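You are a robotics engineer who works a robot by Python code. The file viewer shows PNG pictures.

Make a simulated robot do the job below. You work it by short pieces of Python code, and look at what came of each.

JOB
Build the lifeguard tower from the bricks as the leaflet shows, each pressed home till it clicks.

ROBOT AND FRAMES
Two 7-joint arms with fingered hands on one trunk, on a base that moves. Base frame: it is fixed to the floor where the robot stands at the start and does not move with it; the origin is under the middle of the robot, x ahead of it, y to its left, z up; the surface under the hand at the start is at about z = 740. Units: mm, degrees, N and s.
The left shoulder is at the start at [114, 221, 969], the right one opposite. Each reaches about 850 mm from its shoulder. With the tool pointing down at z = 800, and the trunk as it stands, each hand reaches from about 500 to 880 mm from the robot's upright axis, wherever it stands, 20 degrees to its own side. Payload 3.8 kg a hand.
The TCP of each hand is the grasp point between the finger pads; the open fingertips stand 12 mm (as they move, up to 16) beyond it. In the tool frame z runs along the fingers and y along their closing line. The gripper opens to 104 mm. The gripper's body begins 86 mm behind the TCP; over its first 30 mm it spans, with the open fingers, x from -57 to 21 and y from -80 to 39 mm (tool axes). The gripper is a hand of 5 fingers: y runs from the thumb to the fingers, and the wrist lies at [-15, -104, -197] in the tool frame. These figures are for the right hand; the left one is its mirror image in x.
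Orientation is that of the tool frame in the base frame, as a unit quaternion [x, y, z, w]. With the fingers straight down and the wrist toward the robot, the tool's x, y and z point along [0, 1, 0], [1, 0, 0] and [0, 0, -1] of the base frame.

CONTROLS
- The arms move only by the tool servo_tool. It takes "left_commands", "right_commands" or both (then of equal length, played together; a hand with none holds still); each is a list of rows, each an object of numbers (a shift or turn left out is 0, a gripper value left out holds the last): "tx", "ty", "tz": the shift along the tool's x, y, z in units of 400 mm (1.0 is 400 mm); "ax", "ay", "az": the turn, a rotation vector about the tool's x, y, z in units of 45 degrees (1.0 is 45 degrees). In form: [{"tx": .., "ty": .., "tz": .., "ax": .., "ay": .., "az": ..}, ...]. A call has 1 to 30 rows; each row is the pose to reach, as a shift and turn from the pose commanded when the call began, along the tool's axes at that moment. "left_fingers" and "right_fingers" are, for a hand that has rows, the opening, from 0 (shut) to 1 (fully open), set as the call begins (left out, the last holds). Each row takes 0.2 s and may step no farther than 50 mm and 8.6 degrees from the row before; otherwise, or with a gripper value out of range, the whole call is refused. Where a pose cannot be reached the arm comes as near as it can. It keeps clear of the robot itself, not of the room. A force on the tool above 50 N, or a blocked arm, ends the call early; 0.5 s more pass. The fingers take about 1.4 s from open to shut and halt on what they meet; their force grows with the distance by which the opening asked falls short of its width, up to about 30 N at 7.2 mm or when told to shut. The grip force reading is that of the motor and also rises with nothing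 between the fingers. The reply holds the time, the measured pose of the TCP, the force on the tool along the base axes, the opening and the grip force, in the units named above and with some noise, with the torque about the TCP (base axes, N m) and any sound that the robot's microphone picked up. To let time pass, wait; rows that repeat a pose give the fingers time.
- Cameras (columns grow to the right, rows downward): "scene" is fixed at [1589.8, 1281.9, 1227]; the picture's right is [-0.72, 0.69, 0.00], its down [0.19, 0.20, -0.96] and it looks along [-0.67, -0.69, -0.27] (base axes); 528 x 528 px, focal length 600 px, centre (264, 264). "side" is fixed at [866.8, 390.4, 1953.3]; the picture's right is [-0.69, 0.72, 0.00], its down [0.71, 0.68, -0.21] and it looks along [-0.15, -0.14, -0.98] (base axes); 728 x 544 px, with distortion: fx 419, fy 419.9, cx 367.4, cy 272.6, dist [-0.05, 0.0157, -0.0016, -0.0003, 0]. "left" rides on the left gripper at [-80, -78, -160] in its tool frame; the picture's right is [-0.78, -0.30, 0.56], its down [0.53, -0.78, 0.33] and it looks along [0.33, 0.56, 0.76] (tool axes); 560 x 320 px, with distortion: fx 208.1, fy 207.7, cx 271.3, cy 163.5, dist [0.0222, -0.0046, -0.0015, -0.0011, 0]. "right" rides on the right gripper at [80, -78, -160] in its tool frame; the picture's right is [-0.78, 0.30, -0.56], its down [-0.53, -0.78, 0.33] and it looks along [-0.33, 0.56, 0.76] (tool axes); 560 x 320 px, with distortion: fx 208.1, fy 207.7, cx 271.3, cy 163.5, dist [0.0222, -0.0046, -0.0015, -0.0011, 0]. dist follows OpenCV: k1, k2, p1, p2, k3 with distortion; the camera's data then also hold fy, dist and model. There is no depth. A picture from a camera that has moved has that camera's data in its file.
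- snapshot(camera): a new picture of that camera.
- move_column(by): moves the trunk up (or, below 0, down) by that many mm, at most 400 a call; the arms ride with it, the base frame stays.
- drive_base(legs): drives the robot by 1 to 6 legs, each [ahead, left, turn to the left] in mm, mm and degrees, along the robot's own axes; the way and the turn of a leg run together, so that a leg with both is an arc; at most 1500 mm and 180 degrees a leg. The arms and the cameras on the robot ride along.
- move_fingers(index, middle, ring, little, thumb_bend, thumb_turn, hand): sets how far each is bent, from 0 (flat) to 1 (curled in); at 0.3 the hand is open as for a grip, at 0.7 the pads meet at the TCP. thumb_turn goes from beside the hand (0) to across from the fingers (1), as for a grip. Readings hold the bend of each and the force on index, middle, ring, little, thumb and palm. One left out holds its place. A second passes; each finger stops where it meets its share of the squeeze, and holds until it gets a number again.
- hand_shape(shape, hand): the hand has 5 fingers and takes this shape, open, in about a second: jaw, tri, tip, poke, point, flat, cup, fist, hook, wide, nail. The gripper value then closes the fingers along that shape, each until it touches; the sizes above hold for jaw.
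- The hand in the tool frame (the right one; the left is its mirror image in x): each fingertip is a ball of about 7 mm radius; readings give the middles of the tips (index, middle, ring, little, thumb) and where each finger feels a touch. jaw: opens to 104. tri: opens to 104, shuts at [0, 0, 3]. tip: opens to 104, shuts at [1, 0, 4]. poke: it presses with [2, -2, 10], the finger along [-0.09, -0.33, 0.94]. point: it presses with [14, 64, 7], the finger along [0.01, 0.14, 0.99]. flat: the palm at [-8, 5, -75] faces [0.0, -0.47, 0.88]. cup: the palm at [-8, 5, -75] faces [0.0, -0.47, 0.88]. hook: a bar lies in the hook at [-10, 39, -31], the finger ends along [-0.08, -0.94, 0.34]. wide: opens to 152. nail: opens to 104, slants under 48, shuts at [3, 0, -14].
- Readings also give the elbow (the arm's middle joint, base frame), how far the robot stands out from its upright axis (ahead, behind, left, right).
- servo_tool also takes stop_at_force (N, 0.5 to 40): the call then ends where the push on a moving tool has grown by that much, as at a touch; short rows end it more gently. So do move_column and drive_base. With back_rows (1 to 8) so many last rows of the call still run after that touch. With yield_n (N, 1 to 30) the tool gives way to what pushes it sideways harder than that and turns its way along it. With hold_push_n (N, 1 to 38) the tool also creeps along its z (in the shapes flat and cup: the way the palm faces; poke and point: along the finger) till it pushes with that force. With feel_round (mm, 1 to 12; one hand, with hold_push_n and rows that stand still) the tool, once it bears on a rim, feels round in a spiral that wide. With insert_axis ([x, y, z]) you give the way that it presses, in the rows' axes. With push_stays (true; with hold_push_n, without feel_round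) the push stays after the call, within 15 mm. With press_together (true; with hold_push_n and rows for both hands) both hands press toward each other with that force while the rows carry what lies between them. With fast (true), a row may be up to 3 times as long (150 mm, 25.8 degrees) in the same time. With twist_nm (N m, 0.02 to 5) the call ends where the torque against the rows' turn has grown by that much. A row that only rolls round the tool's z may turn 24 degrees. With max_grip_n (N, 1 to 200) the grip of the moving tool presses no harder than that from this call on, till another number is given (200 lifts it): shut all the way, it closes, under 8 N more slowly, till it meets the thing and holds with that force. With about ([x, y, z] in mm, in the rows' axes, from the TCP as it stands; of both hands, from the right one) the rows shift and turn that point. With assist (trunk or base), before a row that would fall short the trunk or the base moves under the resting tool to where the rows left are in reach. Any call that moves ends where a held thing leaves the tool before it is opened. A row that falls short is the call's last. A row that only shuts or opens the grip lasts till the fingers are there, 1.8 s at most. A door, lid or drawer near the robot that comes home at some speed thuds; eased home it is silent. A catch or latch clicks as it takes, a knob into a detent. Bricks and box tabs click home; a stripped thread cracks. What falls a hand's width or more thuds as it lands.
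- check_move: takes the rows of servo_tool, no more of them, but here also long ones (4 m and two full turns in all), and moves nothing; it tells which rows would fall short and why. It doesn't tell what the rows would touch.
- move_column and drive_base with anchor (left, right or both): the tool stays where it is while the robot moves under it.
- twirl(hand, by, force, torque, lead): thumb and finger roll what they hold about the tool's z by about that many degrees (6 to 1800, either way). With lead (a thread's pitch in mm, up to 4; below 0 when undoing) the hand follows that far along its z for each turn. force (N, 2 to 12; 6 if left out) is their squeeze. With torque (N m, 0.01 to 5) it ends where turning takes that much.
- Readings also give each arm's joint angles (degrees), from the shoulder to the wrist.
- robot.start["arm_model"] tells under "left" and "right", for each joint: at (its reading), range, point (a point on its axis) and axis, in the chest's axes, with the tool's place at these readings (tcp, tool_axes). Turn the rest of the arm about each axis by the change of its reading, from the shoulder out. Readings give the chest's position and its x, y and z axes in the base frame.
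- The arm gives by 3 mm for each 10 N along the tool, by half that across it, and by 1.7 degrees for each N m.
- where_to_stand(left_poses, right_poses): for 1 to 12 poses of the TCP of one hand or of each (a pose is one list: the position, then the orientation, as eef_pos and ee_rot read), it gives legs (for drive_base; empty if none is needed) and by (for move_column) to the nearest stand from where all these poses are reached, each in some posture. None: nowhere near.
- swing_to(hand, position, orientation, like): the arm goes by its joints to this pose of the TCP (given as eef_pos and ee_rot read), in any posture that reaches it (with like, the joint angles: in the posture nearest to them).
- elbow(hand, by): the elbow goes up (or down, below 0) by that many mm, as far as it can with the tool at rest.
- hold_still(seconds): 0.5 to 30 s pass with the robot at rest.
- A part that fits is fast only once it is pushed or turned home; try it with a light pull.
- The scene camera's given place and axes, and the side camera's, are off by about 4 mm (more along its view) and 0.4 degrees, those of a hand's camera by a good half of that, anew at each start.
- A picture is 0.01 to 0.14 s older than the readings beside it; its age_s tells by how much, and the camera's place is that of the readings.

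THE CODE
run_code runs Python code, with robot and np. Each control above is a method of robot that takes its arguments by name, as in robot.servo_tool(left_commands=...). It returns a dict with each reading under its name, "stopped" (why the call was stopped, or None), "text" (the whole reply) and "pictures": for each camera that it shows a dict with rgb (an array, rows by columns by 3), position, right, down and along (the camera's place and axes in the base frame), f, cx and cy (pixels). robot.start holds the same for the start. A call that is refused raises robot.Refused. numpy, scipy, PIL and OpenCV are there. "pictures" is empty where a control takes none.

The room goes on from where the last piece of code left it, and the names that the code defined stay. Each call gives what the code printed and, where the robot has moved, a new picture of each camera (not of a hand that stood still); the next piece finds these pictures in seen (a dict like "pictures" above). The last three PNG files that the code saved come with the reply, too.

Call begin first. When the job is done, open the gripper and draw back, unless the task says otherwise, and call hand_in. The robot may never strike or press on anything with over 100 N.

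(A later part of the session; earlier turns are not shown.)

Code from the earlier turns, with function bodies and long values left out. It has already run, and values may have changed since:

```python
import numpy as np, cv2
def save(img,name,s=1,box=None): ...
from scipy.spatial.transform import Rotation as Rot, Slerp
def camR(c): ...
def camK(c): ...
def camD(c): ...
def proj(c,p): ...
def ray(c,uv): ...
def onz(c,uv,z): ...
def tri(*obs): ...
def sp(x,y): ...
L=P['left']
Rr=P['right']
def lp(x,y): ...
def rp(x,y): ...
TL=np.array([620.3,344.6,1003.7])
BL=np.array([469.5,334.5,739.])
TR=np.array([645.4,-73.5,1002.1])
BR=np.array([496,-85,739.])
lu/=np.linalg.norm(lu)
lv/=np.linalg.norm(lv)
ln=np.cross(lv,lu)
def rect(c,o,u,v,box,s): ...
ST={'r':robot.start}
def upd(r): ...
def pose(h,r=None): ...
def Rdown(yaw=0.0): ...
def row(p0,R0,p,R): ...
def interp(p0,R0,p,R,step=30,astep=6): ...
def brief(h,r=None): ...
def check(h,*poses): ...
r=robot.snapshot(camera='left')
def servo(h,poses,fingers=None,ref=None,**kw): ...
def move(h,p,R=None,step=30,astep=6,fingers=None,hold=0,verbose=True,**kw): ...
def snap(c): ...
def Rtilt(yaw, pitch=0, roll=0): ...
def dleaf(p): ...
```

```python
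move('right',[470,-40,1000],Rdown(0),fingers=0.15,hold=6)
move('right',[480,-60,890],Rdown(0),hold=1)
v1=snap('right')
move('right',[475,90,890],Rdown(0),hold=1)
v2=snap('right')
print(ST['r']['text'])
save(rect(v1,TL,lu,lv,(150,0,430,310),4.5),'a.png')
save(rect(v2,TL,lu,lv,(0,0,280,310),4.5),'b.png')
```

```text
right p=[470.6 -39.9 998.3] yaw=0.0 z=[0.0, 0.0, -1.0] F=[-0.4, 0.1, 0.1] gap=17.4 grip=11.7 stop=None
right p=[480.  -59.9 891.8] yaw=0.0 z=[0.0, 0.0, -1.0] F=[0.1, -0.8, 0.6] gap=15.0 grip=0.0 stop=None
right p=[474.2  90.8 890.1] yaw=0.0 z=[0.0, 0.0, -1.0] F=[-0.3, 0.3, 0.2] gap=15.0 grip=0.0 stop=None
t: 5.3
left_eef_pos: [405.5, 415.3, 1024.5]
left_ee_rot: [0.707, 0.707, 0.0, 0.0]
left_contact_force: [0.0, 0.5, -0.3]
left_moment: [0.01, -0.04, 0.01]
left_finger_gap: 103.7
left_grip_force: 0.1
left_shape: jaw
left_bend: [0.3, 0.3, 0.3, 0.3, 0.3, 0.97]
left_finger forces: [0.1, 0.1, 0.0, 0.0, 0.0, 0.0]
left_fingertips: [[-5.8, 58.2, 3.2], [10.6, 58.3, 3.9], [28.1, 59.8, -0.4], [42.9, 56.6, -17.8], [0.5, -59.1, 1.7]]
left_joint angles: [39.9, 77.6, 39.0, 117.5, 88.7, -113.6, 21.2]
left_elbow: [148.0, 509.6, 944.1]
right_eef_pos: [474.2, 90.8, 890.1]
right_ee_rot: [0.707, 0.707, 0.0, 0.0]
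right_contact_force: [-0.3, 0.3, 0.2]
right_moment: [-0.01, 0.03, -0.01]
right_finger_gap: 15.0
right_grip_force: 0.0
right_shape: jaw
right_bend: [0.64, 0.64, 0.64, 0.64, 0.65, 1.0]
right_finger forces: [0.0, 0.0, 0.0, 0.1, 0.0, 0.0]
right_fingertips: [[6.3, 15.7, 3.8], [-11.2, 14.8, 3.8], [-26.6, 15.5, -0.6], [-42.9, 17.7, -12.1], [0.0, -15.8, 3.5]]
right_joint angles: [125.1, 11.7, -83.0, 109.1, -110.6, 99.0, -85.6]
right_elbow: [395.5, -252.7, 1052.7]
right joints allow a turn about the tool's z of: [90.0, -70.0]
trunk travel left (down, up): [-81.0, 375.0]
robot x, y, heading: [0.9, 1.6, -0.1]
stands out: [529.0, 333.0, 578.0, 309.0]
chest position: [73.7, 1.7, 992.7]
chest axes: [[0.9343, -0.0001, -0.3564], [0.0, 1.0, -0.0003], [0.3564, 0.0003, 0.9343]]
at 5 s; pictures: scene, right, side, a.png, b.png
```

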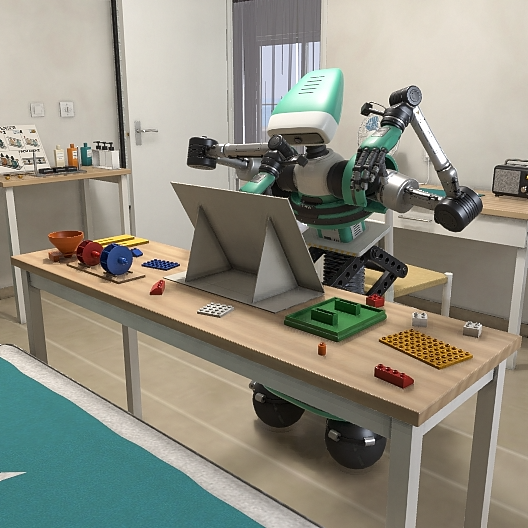

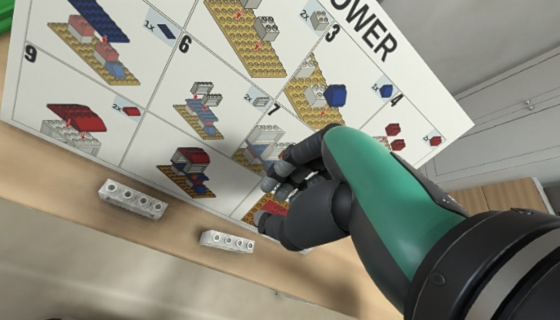

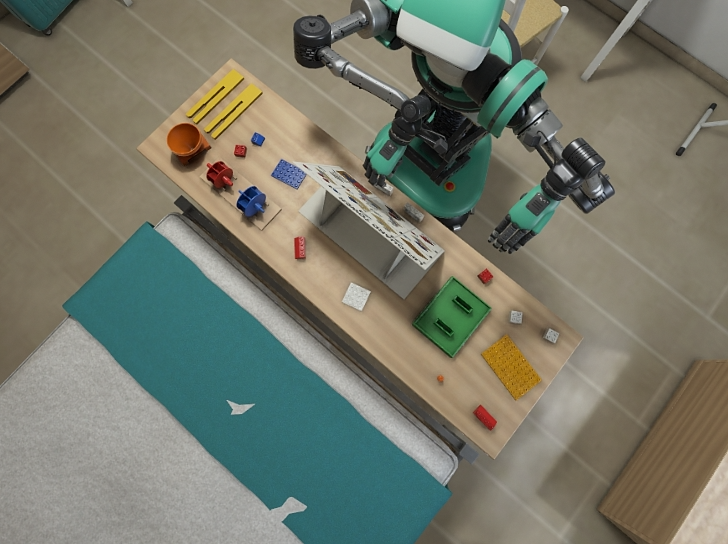

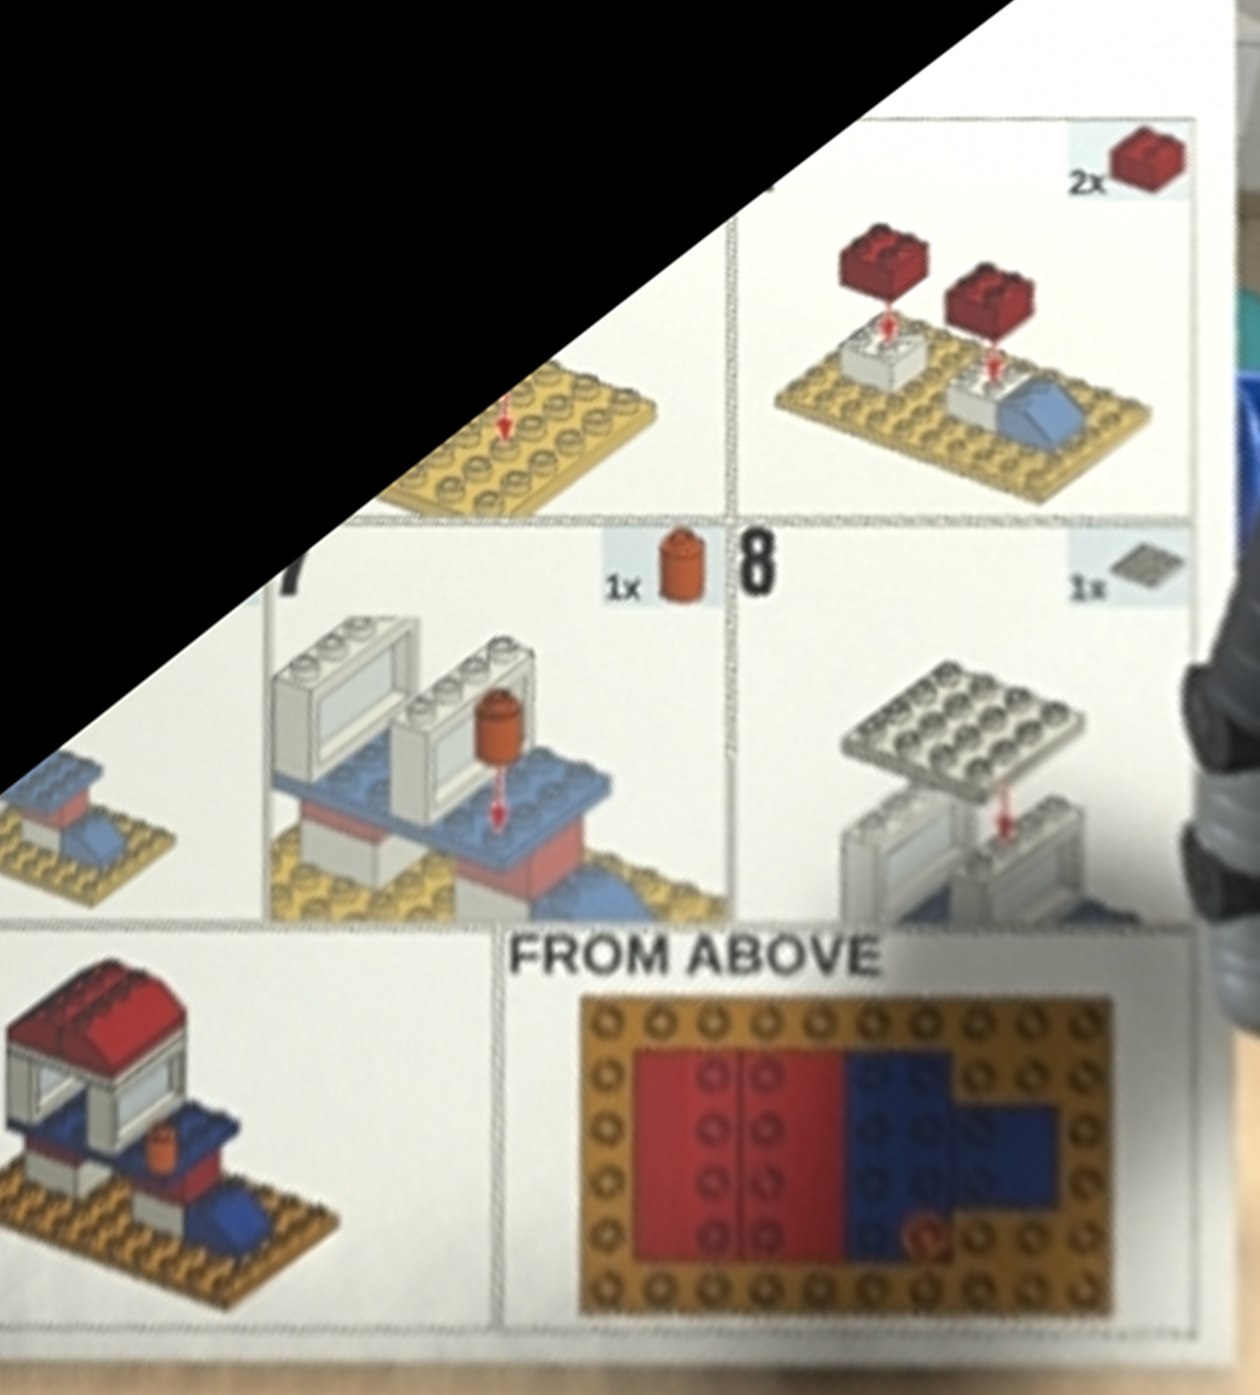

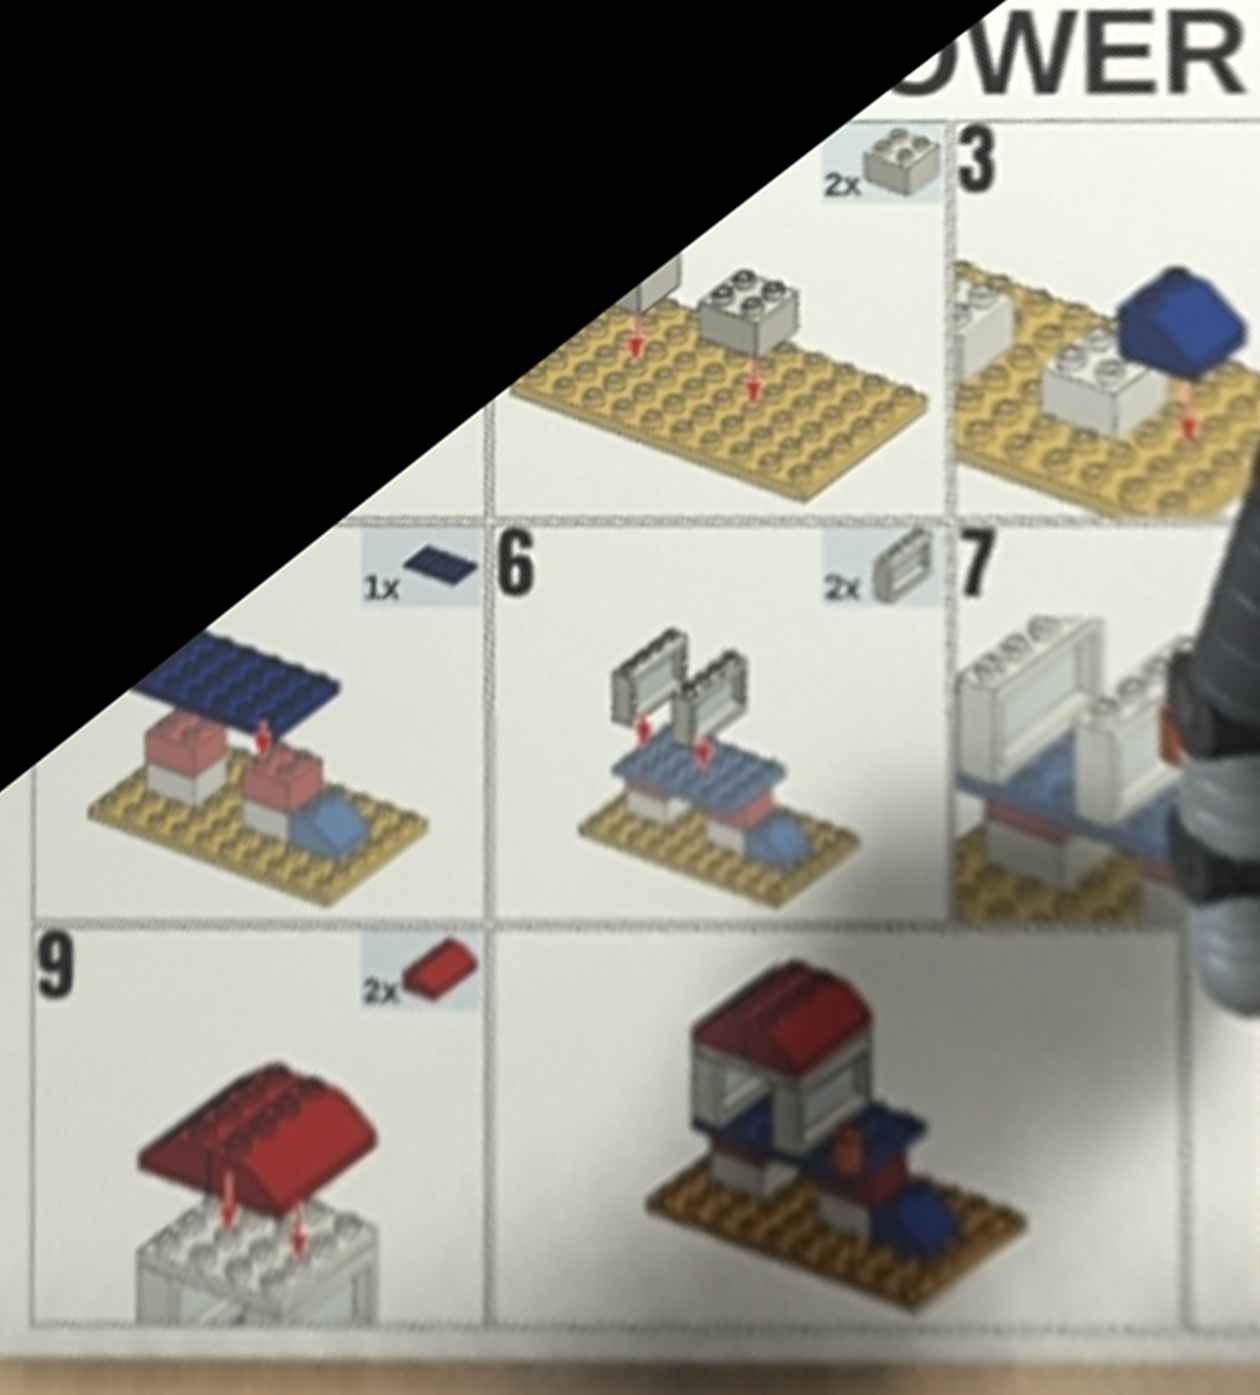

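```python
save(v2['rgb'],'a.png',8,(85,165,270,265))
save(v1['rgb'],'b.png',3)
move('right',[450,-60,1000],Rdown(0),hold=1)
print(ST['r']['right_joint angles'])
```

```text
right p=[ 450.1  -62.4 1000.3] yaw=0.0 z=[0.0, 0.0, -1.0] F=[-0.1, -0.4, -0.1] gap=15.0 grip=0.0 stop=None
[139.4, 40.4, -74.7, 122.1, -90.6, 101.6, -99.3]
at 7 s; pictures: scene, right, side, a.png, b.png
```

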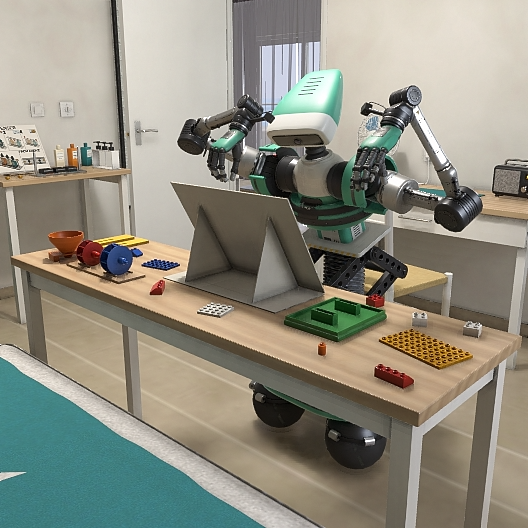

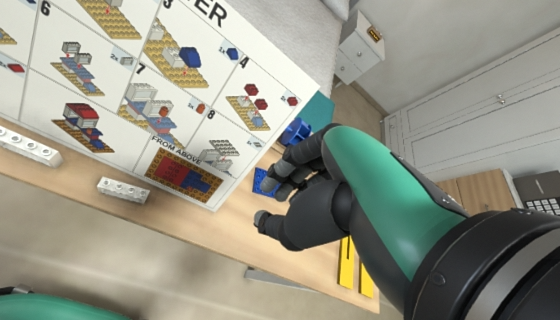

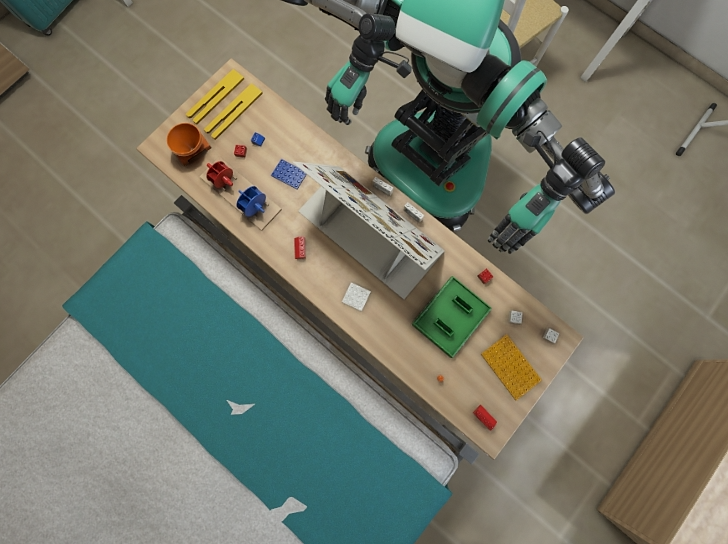

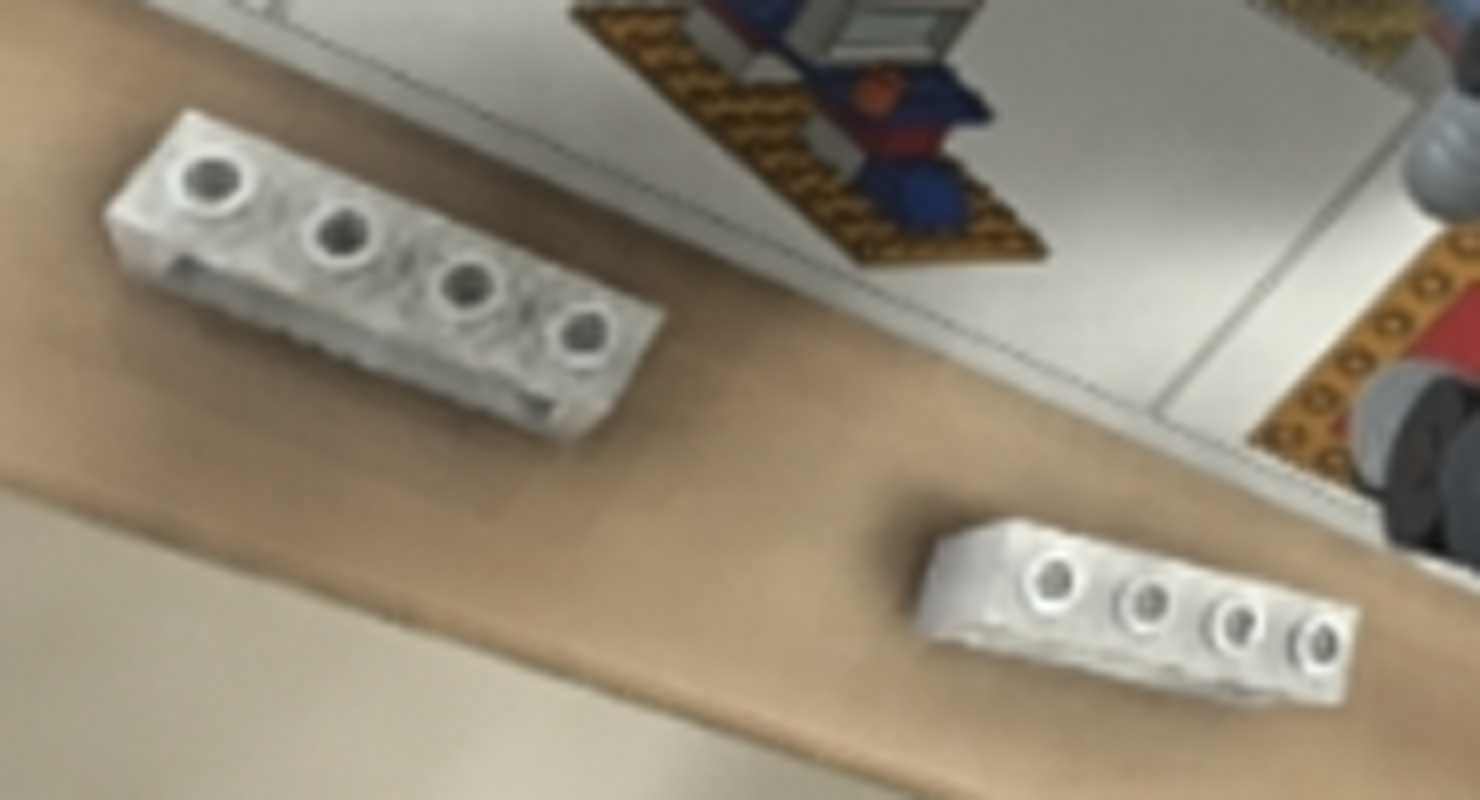

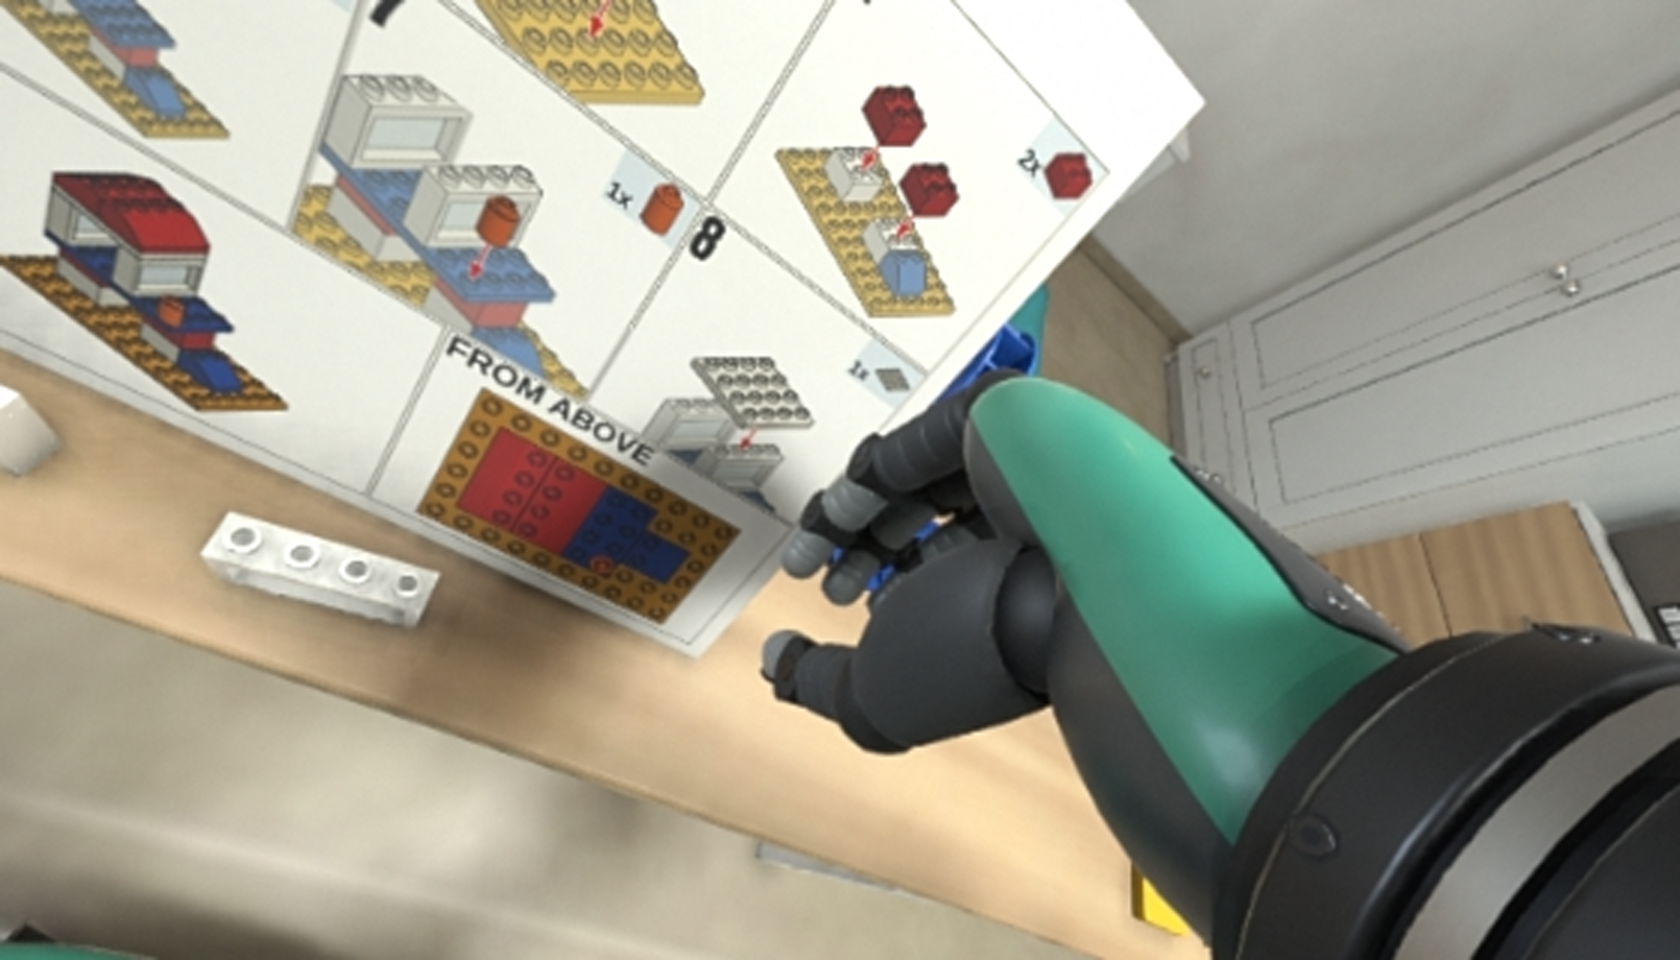

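```python
S=seen['side']
save(S['rgb'],'a.png',4,(360,0,728,260))
for n,(u,v,z) in dict(chairleg=(535,72,0),chairleg2=(565,8,450),chair3=(522,45,450),tleg=(585,79,0),foot=(680,153,0),basefront=(410,198,200),basefront2=(385,175,200),cab=(600,512,500),cab2=(695,362,500)).items(): print(n,onz(S,(u,v),z))
r=upd(robot.move_column(by=130)); print(r['text'])
```

```text
chairleg [-854.74   -8.25    0.  ]
chairleg2 [-805.25  -22.61  450.  ]
chair3 [-522.89  -38.09  450.  ]
tleg [-1014.06   213.46     0.  ]
foot [-1018.81   840.2      0.  ]
basefront [222.99  34.94 200.  ]
basefront2 [ 220.05 -120.85  200.  ]
cab [ 693.93 1271.66  500.  ]
cab2 [  83.48 1222.13  500.  ]
t: 9.6
left_eef_pos: [407.4, 414.3, 1153.7]
left_ee_rot: [0.708, 0.706, 0.001, 0.002]
left_contact_force: [-0.2, -0.2, 0.6]
left_moment: [0.02, 0.0, 0.02]
left_finger_gap: 103.7
left_grip_force: 0.1
left_shape: jaw
left_bend: [0.3, 0.3, 0.3, 0.3, 0.3, 0.97]
left_finger forces: [0.1, 0.0, 0.0, 0.0, 0.1, 0.0]
left_fingertips: [[-5.8, 58.2, 3.2], [10.6, 58.3, 3.9], [28.1, 59.8, -0.4], [42.9, 56.6, -17.8], [0.5, -59.1, 1.7]]
left_joint angles: [38.3, 78.3, 20.0, 113.5, 83.8, -105.1, 19.7]
left_elbow: [106.1, 506.5, 1098.8]
right_eef_pos: [450.4, -60.3, 1128.6]
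right_ee_rot: [0.707, 0.707, 0.001, -0.001]
right_contact_force: [0.8, 0.0, 0.4]
right_moment: [-0.03, 0.05, -0.01]
right_finger_gap: 15.0
right_grip_force: 0.0
right_shape: jaw
right_bend: [0.64, 0.64, 0.64, 0.64, 0.65, 1.0]
right_finger forces: [0.1, 0.0, 0.0, 0.0, 0.0, 0.1]
right_fingertips: [[6.3, 15.7, 3.8], [-11.2, 14.8, 3.8], [-26.6, 15.5, -0.6], [-42.9, 17.7, -12.1], [0.0, -15.8, 3.5]]
right_joint angles: [115.4, 38.0, -71.2, 116.2, -102.4, 101.9, -105.6]
right_elbow: [293.0, -379.9, 1206.1]
trunk travel left (down, up): [-211.0, 245.0]
robot x, y, heading: [1.0, 1.6, -0.1]
stands out: [506.0, 333.0, 577.0, 445.0]
chest position: [17.7, 1.2, 1135.0]
chest axes: [[0.9868, -0.0001, -0.1621], [0.0, 1.0, -0.0002], [0.1621, 0.0002, 0.9868]]
at 10 s; pictures: scene, right, left, side, a.png
```

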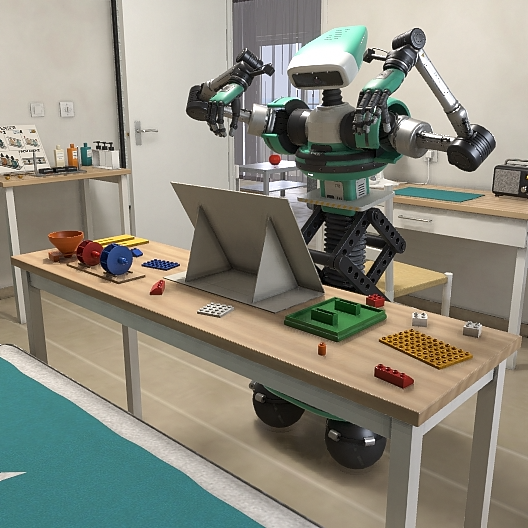

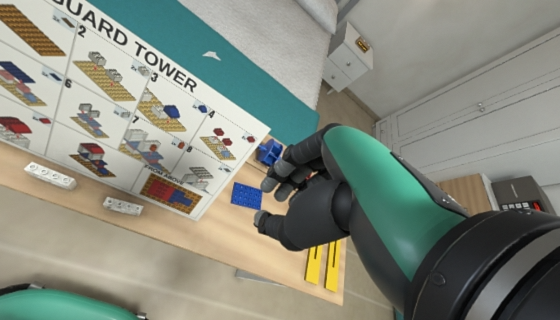

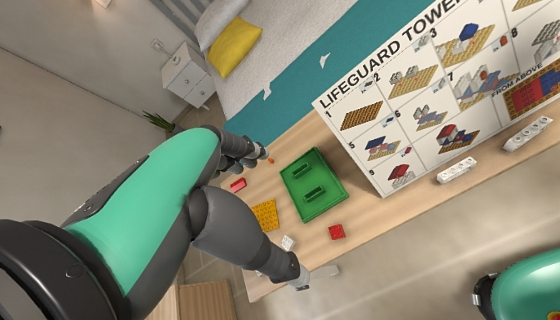

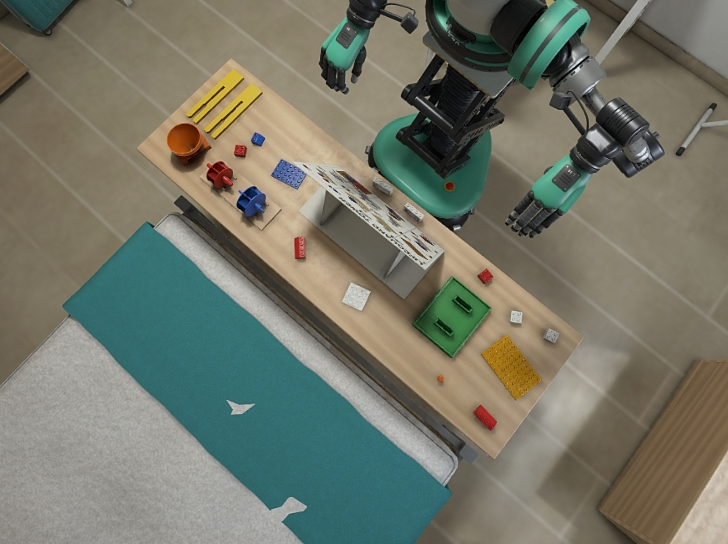

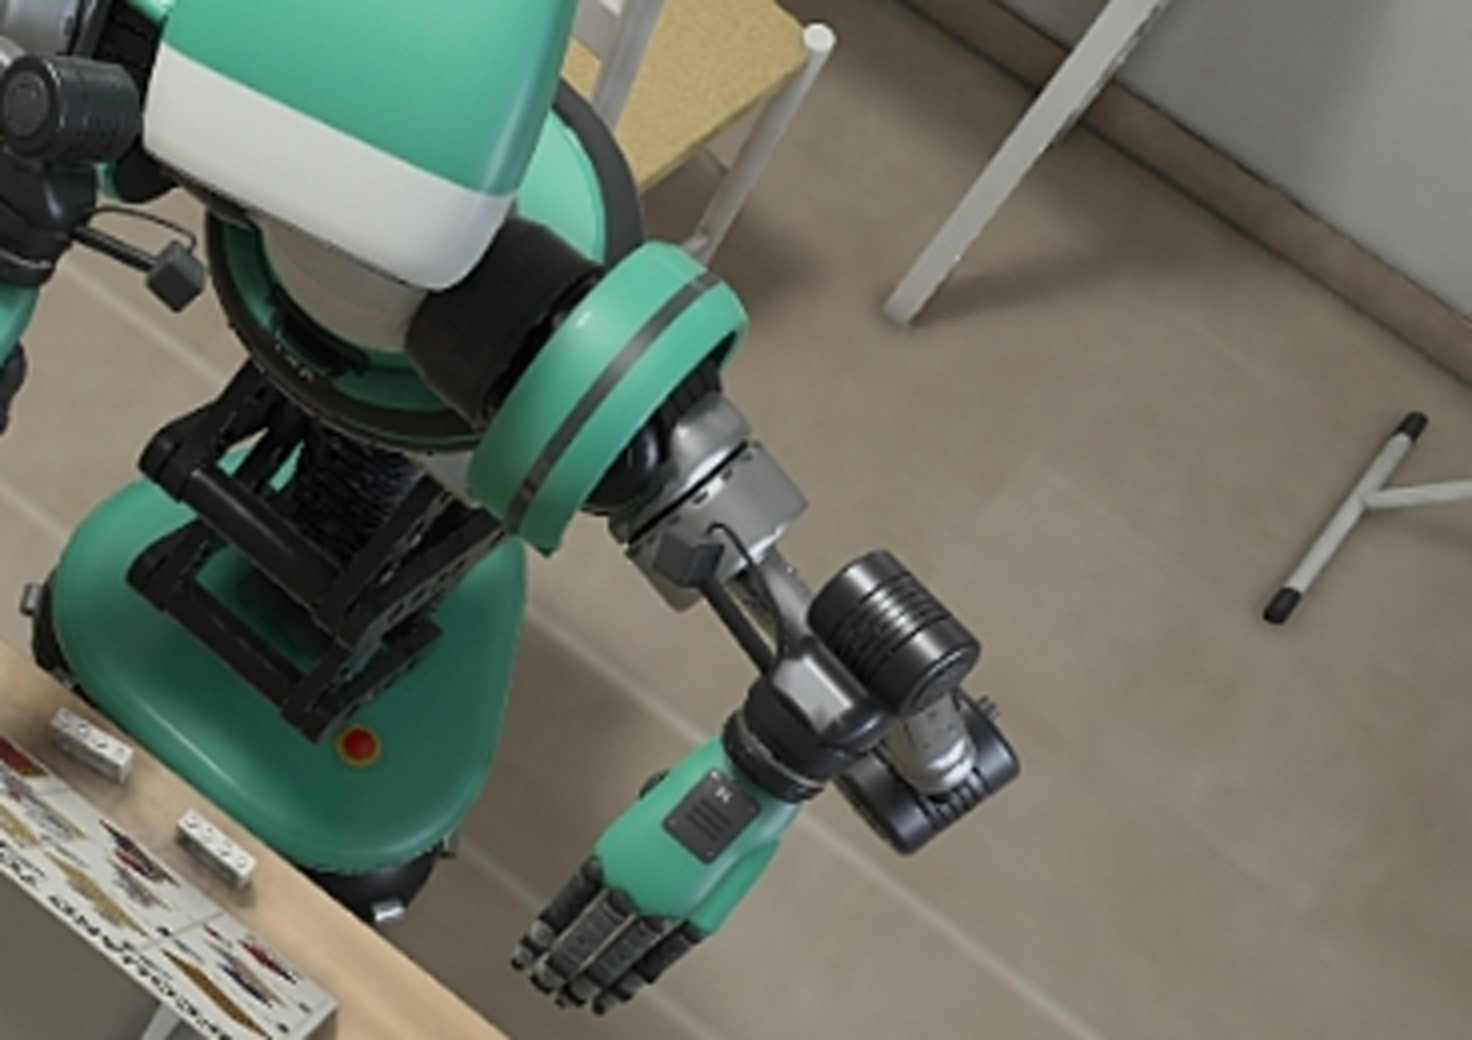

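```python
from scipy.optimize import least_squares
AM=robot.start['arm_model']
def fk_chest(h,q):
    m=AM[h]; R=np.eye(3); t=np.zeros(3); pts=[]
    for i in range(7):
        a=np.array(m['axis'][i]); a=a/np.linalg.norm(a); p=np.array(m['point'][i])
        pts.append(R@p+t)
        Ri=Rot.from_rotvec(a*np.radians(q[i]-m['at'][i])).as_matrix()
        t=R@(p-Ri@p)+t; R=R@Ri
    return R@np.array(m['tcp'])+t,R@np.array(m['tool_axes']).T,np.array(pts)
def chest(r=None):
    r=r or ST['r']; return np.array(r['chest position']),np.array(r['chest axes']).T
def fk(h,q,ch=None):
    cp,cR=ch if ch is not None else chest()
    p,R,pts=fk_chest(h,q); return cR@p+cp,cR@R,pts@cR.T+cp
def ik(h,p,R,q0=None,ch=None,w=0.05):
    if q0 is None: q0=ST['r'][h+'_joint angles']
    rg=np.array(AM[h]['range']); q0=np.clip(q0,rg[:,0]+.1,rg[:,1]-.1)
    def f(q):
        pp,RR,_=fk(h,q,ch)
        return np.r_[pp-p,np.degrees(Rot.from_matrix(RR.T@R).as_rotvec())*3,w*(q-q0)*0.1]
    s=least_squares(f,q0,bounds=(rg[:,0],rg[:,1]))
    return s.x,np.linalg.norm(s.fun[:6])
for h in('left','right'):
    p,R,pts=fk(h,ST['r'][h+'_joint angles']); print(p,pose(h)[0],pts[3],pts[5])
r=upd(robot.drive_base(legs=[[0,470,0]])); print(r['text'])
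```

```text
[ 406.17  415.14 1154.51] [ 407.4  414.3 1153.7] [ 104.97  510.16 1099.01] [ 301.04  430.35 1351.34]
[ 451.38  -60.15 1128.17] [ 450.4  -60.3 1128.6] [ 291.88 -377.71 1206.45] [ 347.    -75.69 1325.47]
t: 13.3
left_eef_pos: [404.0, 889.9, 1155.6]
left_ee_rot: [0.706, 0.708, -0.002, 0.002]
left_contact_force: [0.3, 0.3, 0.1]
left_moment: [0.01, 0.0, 0.0]
left_finger_gap: 103.7
left_grip_force: 0.1
left_shape: jaw
left_bend: [0.3, 0.3, 0.3, 0.3, 0.3, 0.97]
left_finger forces: [0.1, 0.1, 0.0, 0.0, 0.0, 0.0]
left_fingertips: [[-5.8, 58.2, 3.2], [10.6, 58.3, 3.9], [28.1, 59.8, -0.4], [42.9, 56.6, -17.8], [0.5, -59.1, 1.7]]
left_joint angles: [38.7, 78.9, 19.4, 113.1, 84.4, -104.9, 19.8]
left_elbow: [102.8, 983.7, 1101.8]
right_eef_pos: [450.3, 414.8, 1129.1]
right_ee_rot: [0.706, 0.708, 0.0, 0.0]
right_contact_force: [0.1, -0.3, -0.9]
right_moment: [-0.02, 0.0, -0.04]
right_finger_gap: 15.0
right_grip_force: 0.1
right_shape: jaw
right_bend: [0.64, 0.64, 0.64, 0.64, 0.65, 1.0]
right_finger forces: [0.1, 0.0, 0.1, 0.0, 0.0, 0.0]
right_fingertips: [[6.3, 15.7, 3.8], [-11.2, 14.8, 3.8], [-26.6, 15.5, -0.6], [-42.9, 17.7, -12.1], [0.0, -15.8, 3.5]]
right_joint angles: [115.5, 37.9, -71.1, 116.2, -102.3, 102.0, -105.7]
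right_elbow: [291.8, 94.6, 1208.3]
trunk travel left (down, up): [-209.0, 248.0]
robot x, y, heading: [-1.3, 471.8, 0.1]
stands out: [505.0, 333.0, 578.0, 444.0]
chest position: [15.6, 474.0, 1134.9]
chest axes: [[0.9869, 0.0039, -0.161], [-0.0041, 1.0, -0.001], [0.161, 0.0017, 0.987]]
at 13 s; pictures: scene, right, left, side
```

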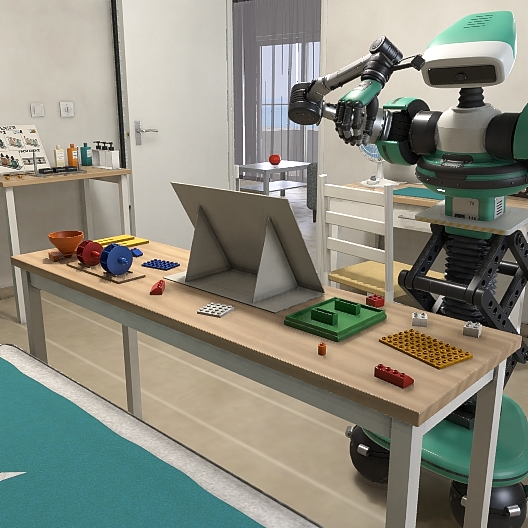

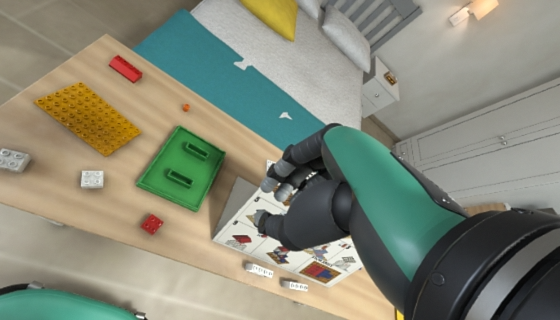

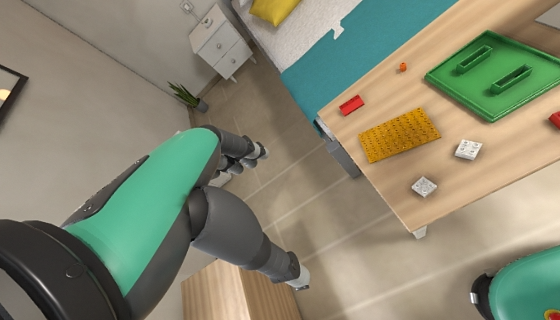

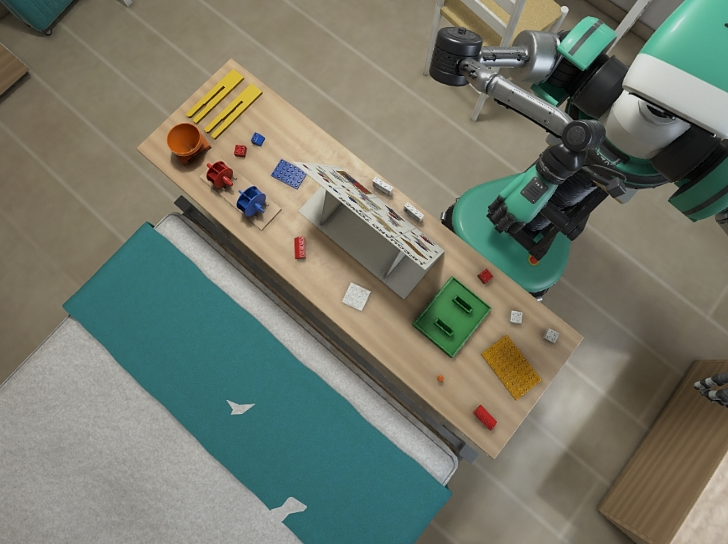

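```python
for p,y in [([560,760,900],-10),([596,696,770],-10),([482,611,760],-40),([452,720,760],30),([750,731,760],-10),([760,568,760],0),([450,468,760],0)]:
    q,e=ik('left',np.array(p,float),Rdown(y)); print(p,y,q,round(e,1),fk('left',q)[2][3])
print(check('left',([560,760,900],Rdown(-10))))
move('left',[540,780,1000],Rdown(-10))
move('left',[580,770,830],Rdown(-10),hold=2)
c1=snap('left'); print(ST['r']['left_joint angles'],ST['r']['left_elbow'])
save(c1['rgb'],'a.png',3)
```

```text
[560, 760, 900] -10 [ 39.76  48.58 -18.41 106.66  48.5  -79.87  15.65] 0.0 [178.71 908.31 970.09]
[596, 696, 770] -10 [ 37.16  34.42 -28.49  92.66  32.68 -66.25  16.2 ] 0.0 [192.63 848.95 920.64]
[482, 611, 760] -40 [ 25.03  40.   -30.27 112.04  44.94 -64.92  -2.7 ] 0.0 [141.1  871.62 910.85]
[452, 720, 760] 30 [ 15.77  44.65 -29.   123.75   7.48 -89.24  70.08] 0.0 [103.42 890.17 914.87]
[750, 731, 760] -10 [ 77.87   8.68 -25.73  11.11  39.83 -43.   -20.35] 0.8 [ 333.97  727.64 1047.37]
[760, 568, 760] 0 [ 78.28  -6.66 -39.79  10.97  22.56 -40.43  20.62] 9.4 [ 330.93  643.6  1046.82]
[450, 468, 760] 0 [ 34.27  17.82 -56.47 111.43  -0.37 -89.99  58.04] 0.0 [189.14 761.4  876.65]
every row is in reach
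left fingertips at the last pose, as now bent (base frame): [[615.0, 743.0, 897.0], [619.0, 760.0, 896.0], [623.0, 776.0, 900.0], [622.0, 792.0, 919.0], [501.0, 769.0, 898.0]]
left p=[ 540.4  777.3 1000.5] yaw=-9.8 z=[-0.0, -0.003, -1.0] F=[-0.4, 0.1, 0.1] gap=103.7 grip=0.0 stop=None
left p=[578.4 770.9 828.9] yaw=-10.4 z=[0.003, 0.003, -1.0] F=[-0.1, 0.1, -0.4] gap=103.7 grip=0.1 stop=None
[40.4, 53.3, -30.4, 98.9, 50.1, -64.4, 16.2] [171.9, 917.7, 982.4]
at 17 s; pictures: scene, left, side, a.png
```

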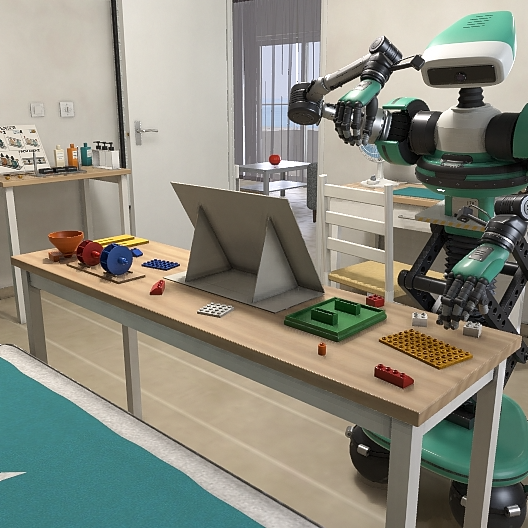

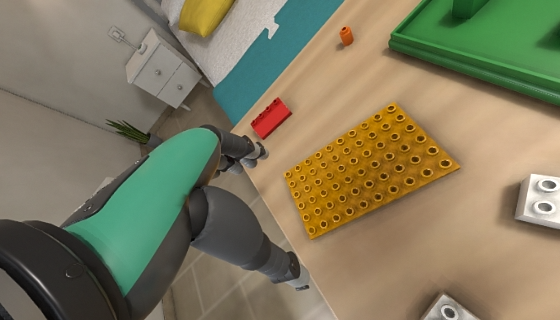

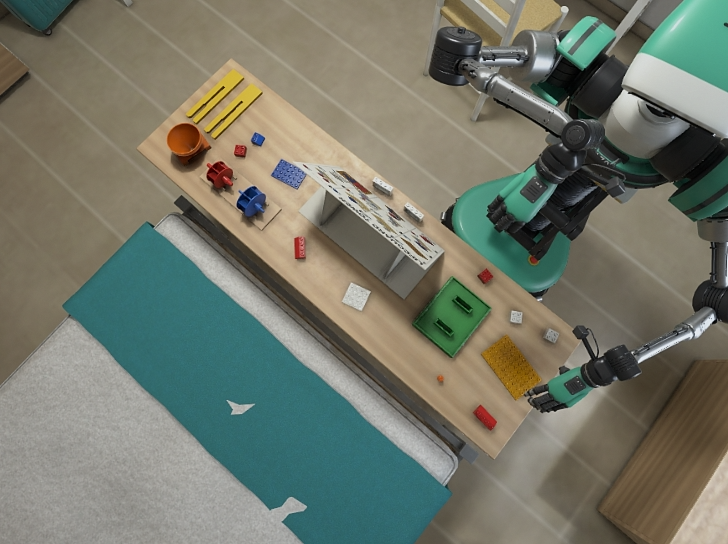

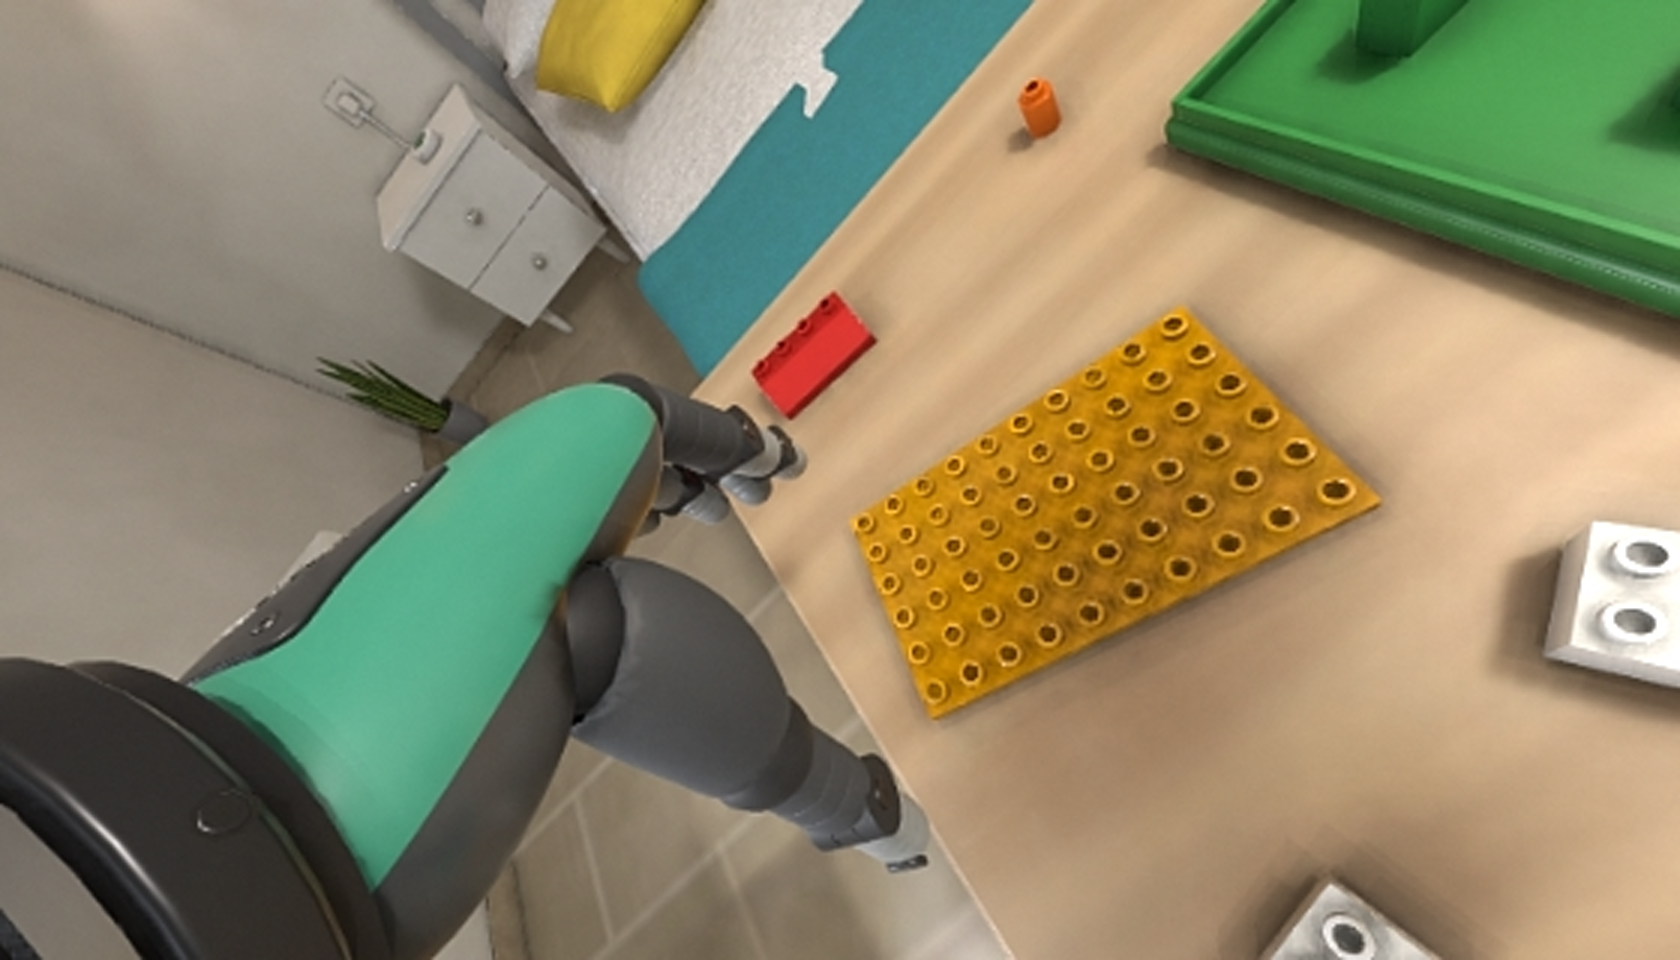

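```python
def look(h):
    c=snap(h); c=dict(c); c['h']=h; c['tcp']=pose(h); c['tips']=np.array(ST['r'][h+'_fingertips']); return c
CAL=[look('left')]
for p,R in [([600,760,795],Rdown(-10)),([620,750,810],Rdown(-45)),([640,720,820],Rdown(-75)),([580,760,830],Rtilt(-10,20,0)),([560,760,820],Rdown(25)),([540,750,820],Rdown(55)),
            ([590,760,830],Rtilt(0,0,18)),([600,760,830],Rtilt(0,0,-18)),([600,760,830],Rtilt(-10,-15,0)),([590,760,900],Rdown(-10))]:
    q,e=ik('left',np.array(p,float),R)
    if e>1: print('skip',p,e); continue
    move('left',p,R,hold=3,verbose=False); upd(robot.hold_still(seconds=0.5)); print(brief('left'),ST['r']['left_joint angles'])
    CAL.append(look('left'))
for c in CAL:
    p,R=c['tcp']; print(R.T@(c['position']-p),np.round(R.T@c['along'],4).tolist())
def montage(ims,cols):
    while len(ims)%cols: ims=ims+[np.zeros_like(ims[0])]
    return np.vstack([np.hstack(ims[i:i+cols]) for i in range(0,len(ims),cols)])
save(montage([c['rgb'] for c in CAL],3),'a.png')
```

```text
left p=[599.3 760.6 794.4] yaw=-9.8 z=[-0.008, 0.004, -1.0] F=[0.4, -0.3, -0.2] gap=103.7 grip=0.0 stop=None [42.5, 47.3, -33.5, 91.3, 46.4, -62.0, 14.8]
left p=[620.7 750.7 811. ] yaw=-45.1 z=[0.002, -0.004, -1.0] F=[-0.1, 0.2, 0.3] gap=103.7 grip=0.1 stop=None [53.5, 41.8, -34.2, 72.5, 74.0, -67.1, -36.7]
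left p=[639.3 719.6 818.6] yaw=-74.7 z=[0.004, -0.001, -1.0] F=[0.0, -0.2, 1.2] gap=103.7 grip=0.0 stop=None [69.4, 27.9, -37.6, 44.2, 81.2, -82.5, -74.1]
left p=[580.9 760.6 832.8] yaw=-10.5 z=[0.337, -0.06, -0.94] F=[0.0, -0.3, 0.1] gap=103.7 grip=0.1 stop=None [19.2, 52.6, -16.3, 109.0, 36.0, -43.5, 21.1]
left p=[560.8 759.3 820. ] yaw=25.2 z=[0.002, 0.003, -1.0] F=[0.6, -0.1, 0.1] gap=103.7 grip=0.0 stop=None [32.4, 36.4, -21.4, 106.1, 15.2, -87.6, 48.4]
left p=[539.  750.  819.3] yaw=55.2 z=[-0.003, -0.001, -1.0] F=[0.6, 0.3, -0.1] gap=103.7 grip=0.1 stop=None [35.2, 27.3, -24.8, 104.2, -1.0, -107.3, 72.0]
left p=[591.  761.3 830. ] yaw=-0.1 z=[-0.001, 0.309, -0.951] F=[-0.6, 0.7, -0.7] gap=103.7 grip=0.0 stop=None [42.8, 39.5, -32.7, 99.9, 18.6, -81.9, 24.0]
left p=[600.2 759.1 830.5] yaw=-0.1 z=[0.003, -0.305, -0.952] F=[0.2, -0.7, -0.5] gap=103.7 grip=0.1 stop=None [34.6, 40.0, -13.3, 91.3, 51.7, -67.4, 16.9]
left p=[599.3 761.1 829.8] yaw=-9.9 z=[-0.259, 0.044, -0.965] F=[0.5, 0.2, -0.5] gap=103.7 grip=0.1 stop=None [52.8, 36.4, -28.9, 80.2, 45.3, -85.3, 6.8]
left p=[590.9 759.2 901.4] yaw=-9.8 z=[0.0, 0.0, -1.0] F=[0.3, 0.2, -0.4] gap=103.7 grip=0.1 stop=None [44.8, 43.9, -20.3, 99.3, 46.5, -79.9, 12.2]
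[ -81.31  -77.01 -159.65] [0.3355, 0.557, 0.7598]
[ -81.04  -77.54 -160.2 ] [0.3344, 0.5554, 0.7614]
[ -81.39  -78.49 -160.37] [0.3336, 0.5552, 0.7618]
[ -79.77  -77.65 -160.99] [0.3327, 0.5562, 0.7615]
[ -80.97  -77.5  -157.31] [0.3355, 0.5555, 0.7609]
[ -80.52  -78.99 -158.84] [0.3345, 0.5555, 0.7613]
[ -81.88  -78.03 -160.21] [0.3348, 0.5562, 0.7606]
[ -82.02  -77.56 -161.27] [0.3325, 0.5567, 0.7613]
[ -81.25  -78.04 -159.57] [0.3334, 0.5549, 0.7621]
[ -81.2   -78.64 -160.02] [0.332, 0.5569, 0.7614]
[ -80.65  -79.01 -158.4 ] [0.331, 0.5575, 0.7613]
at 42 s; pictures: scene, left, side, a.png
```

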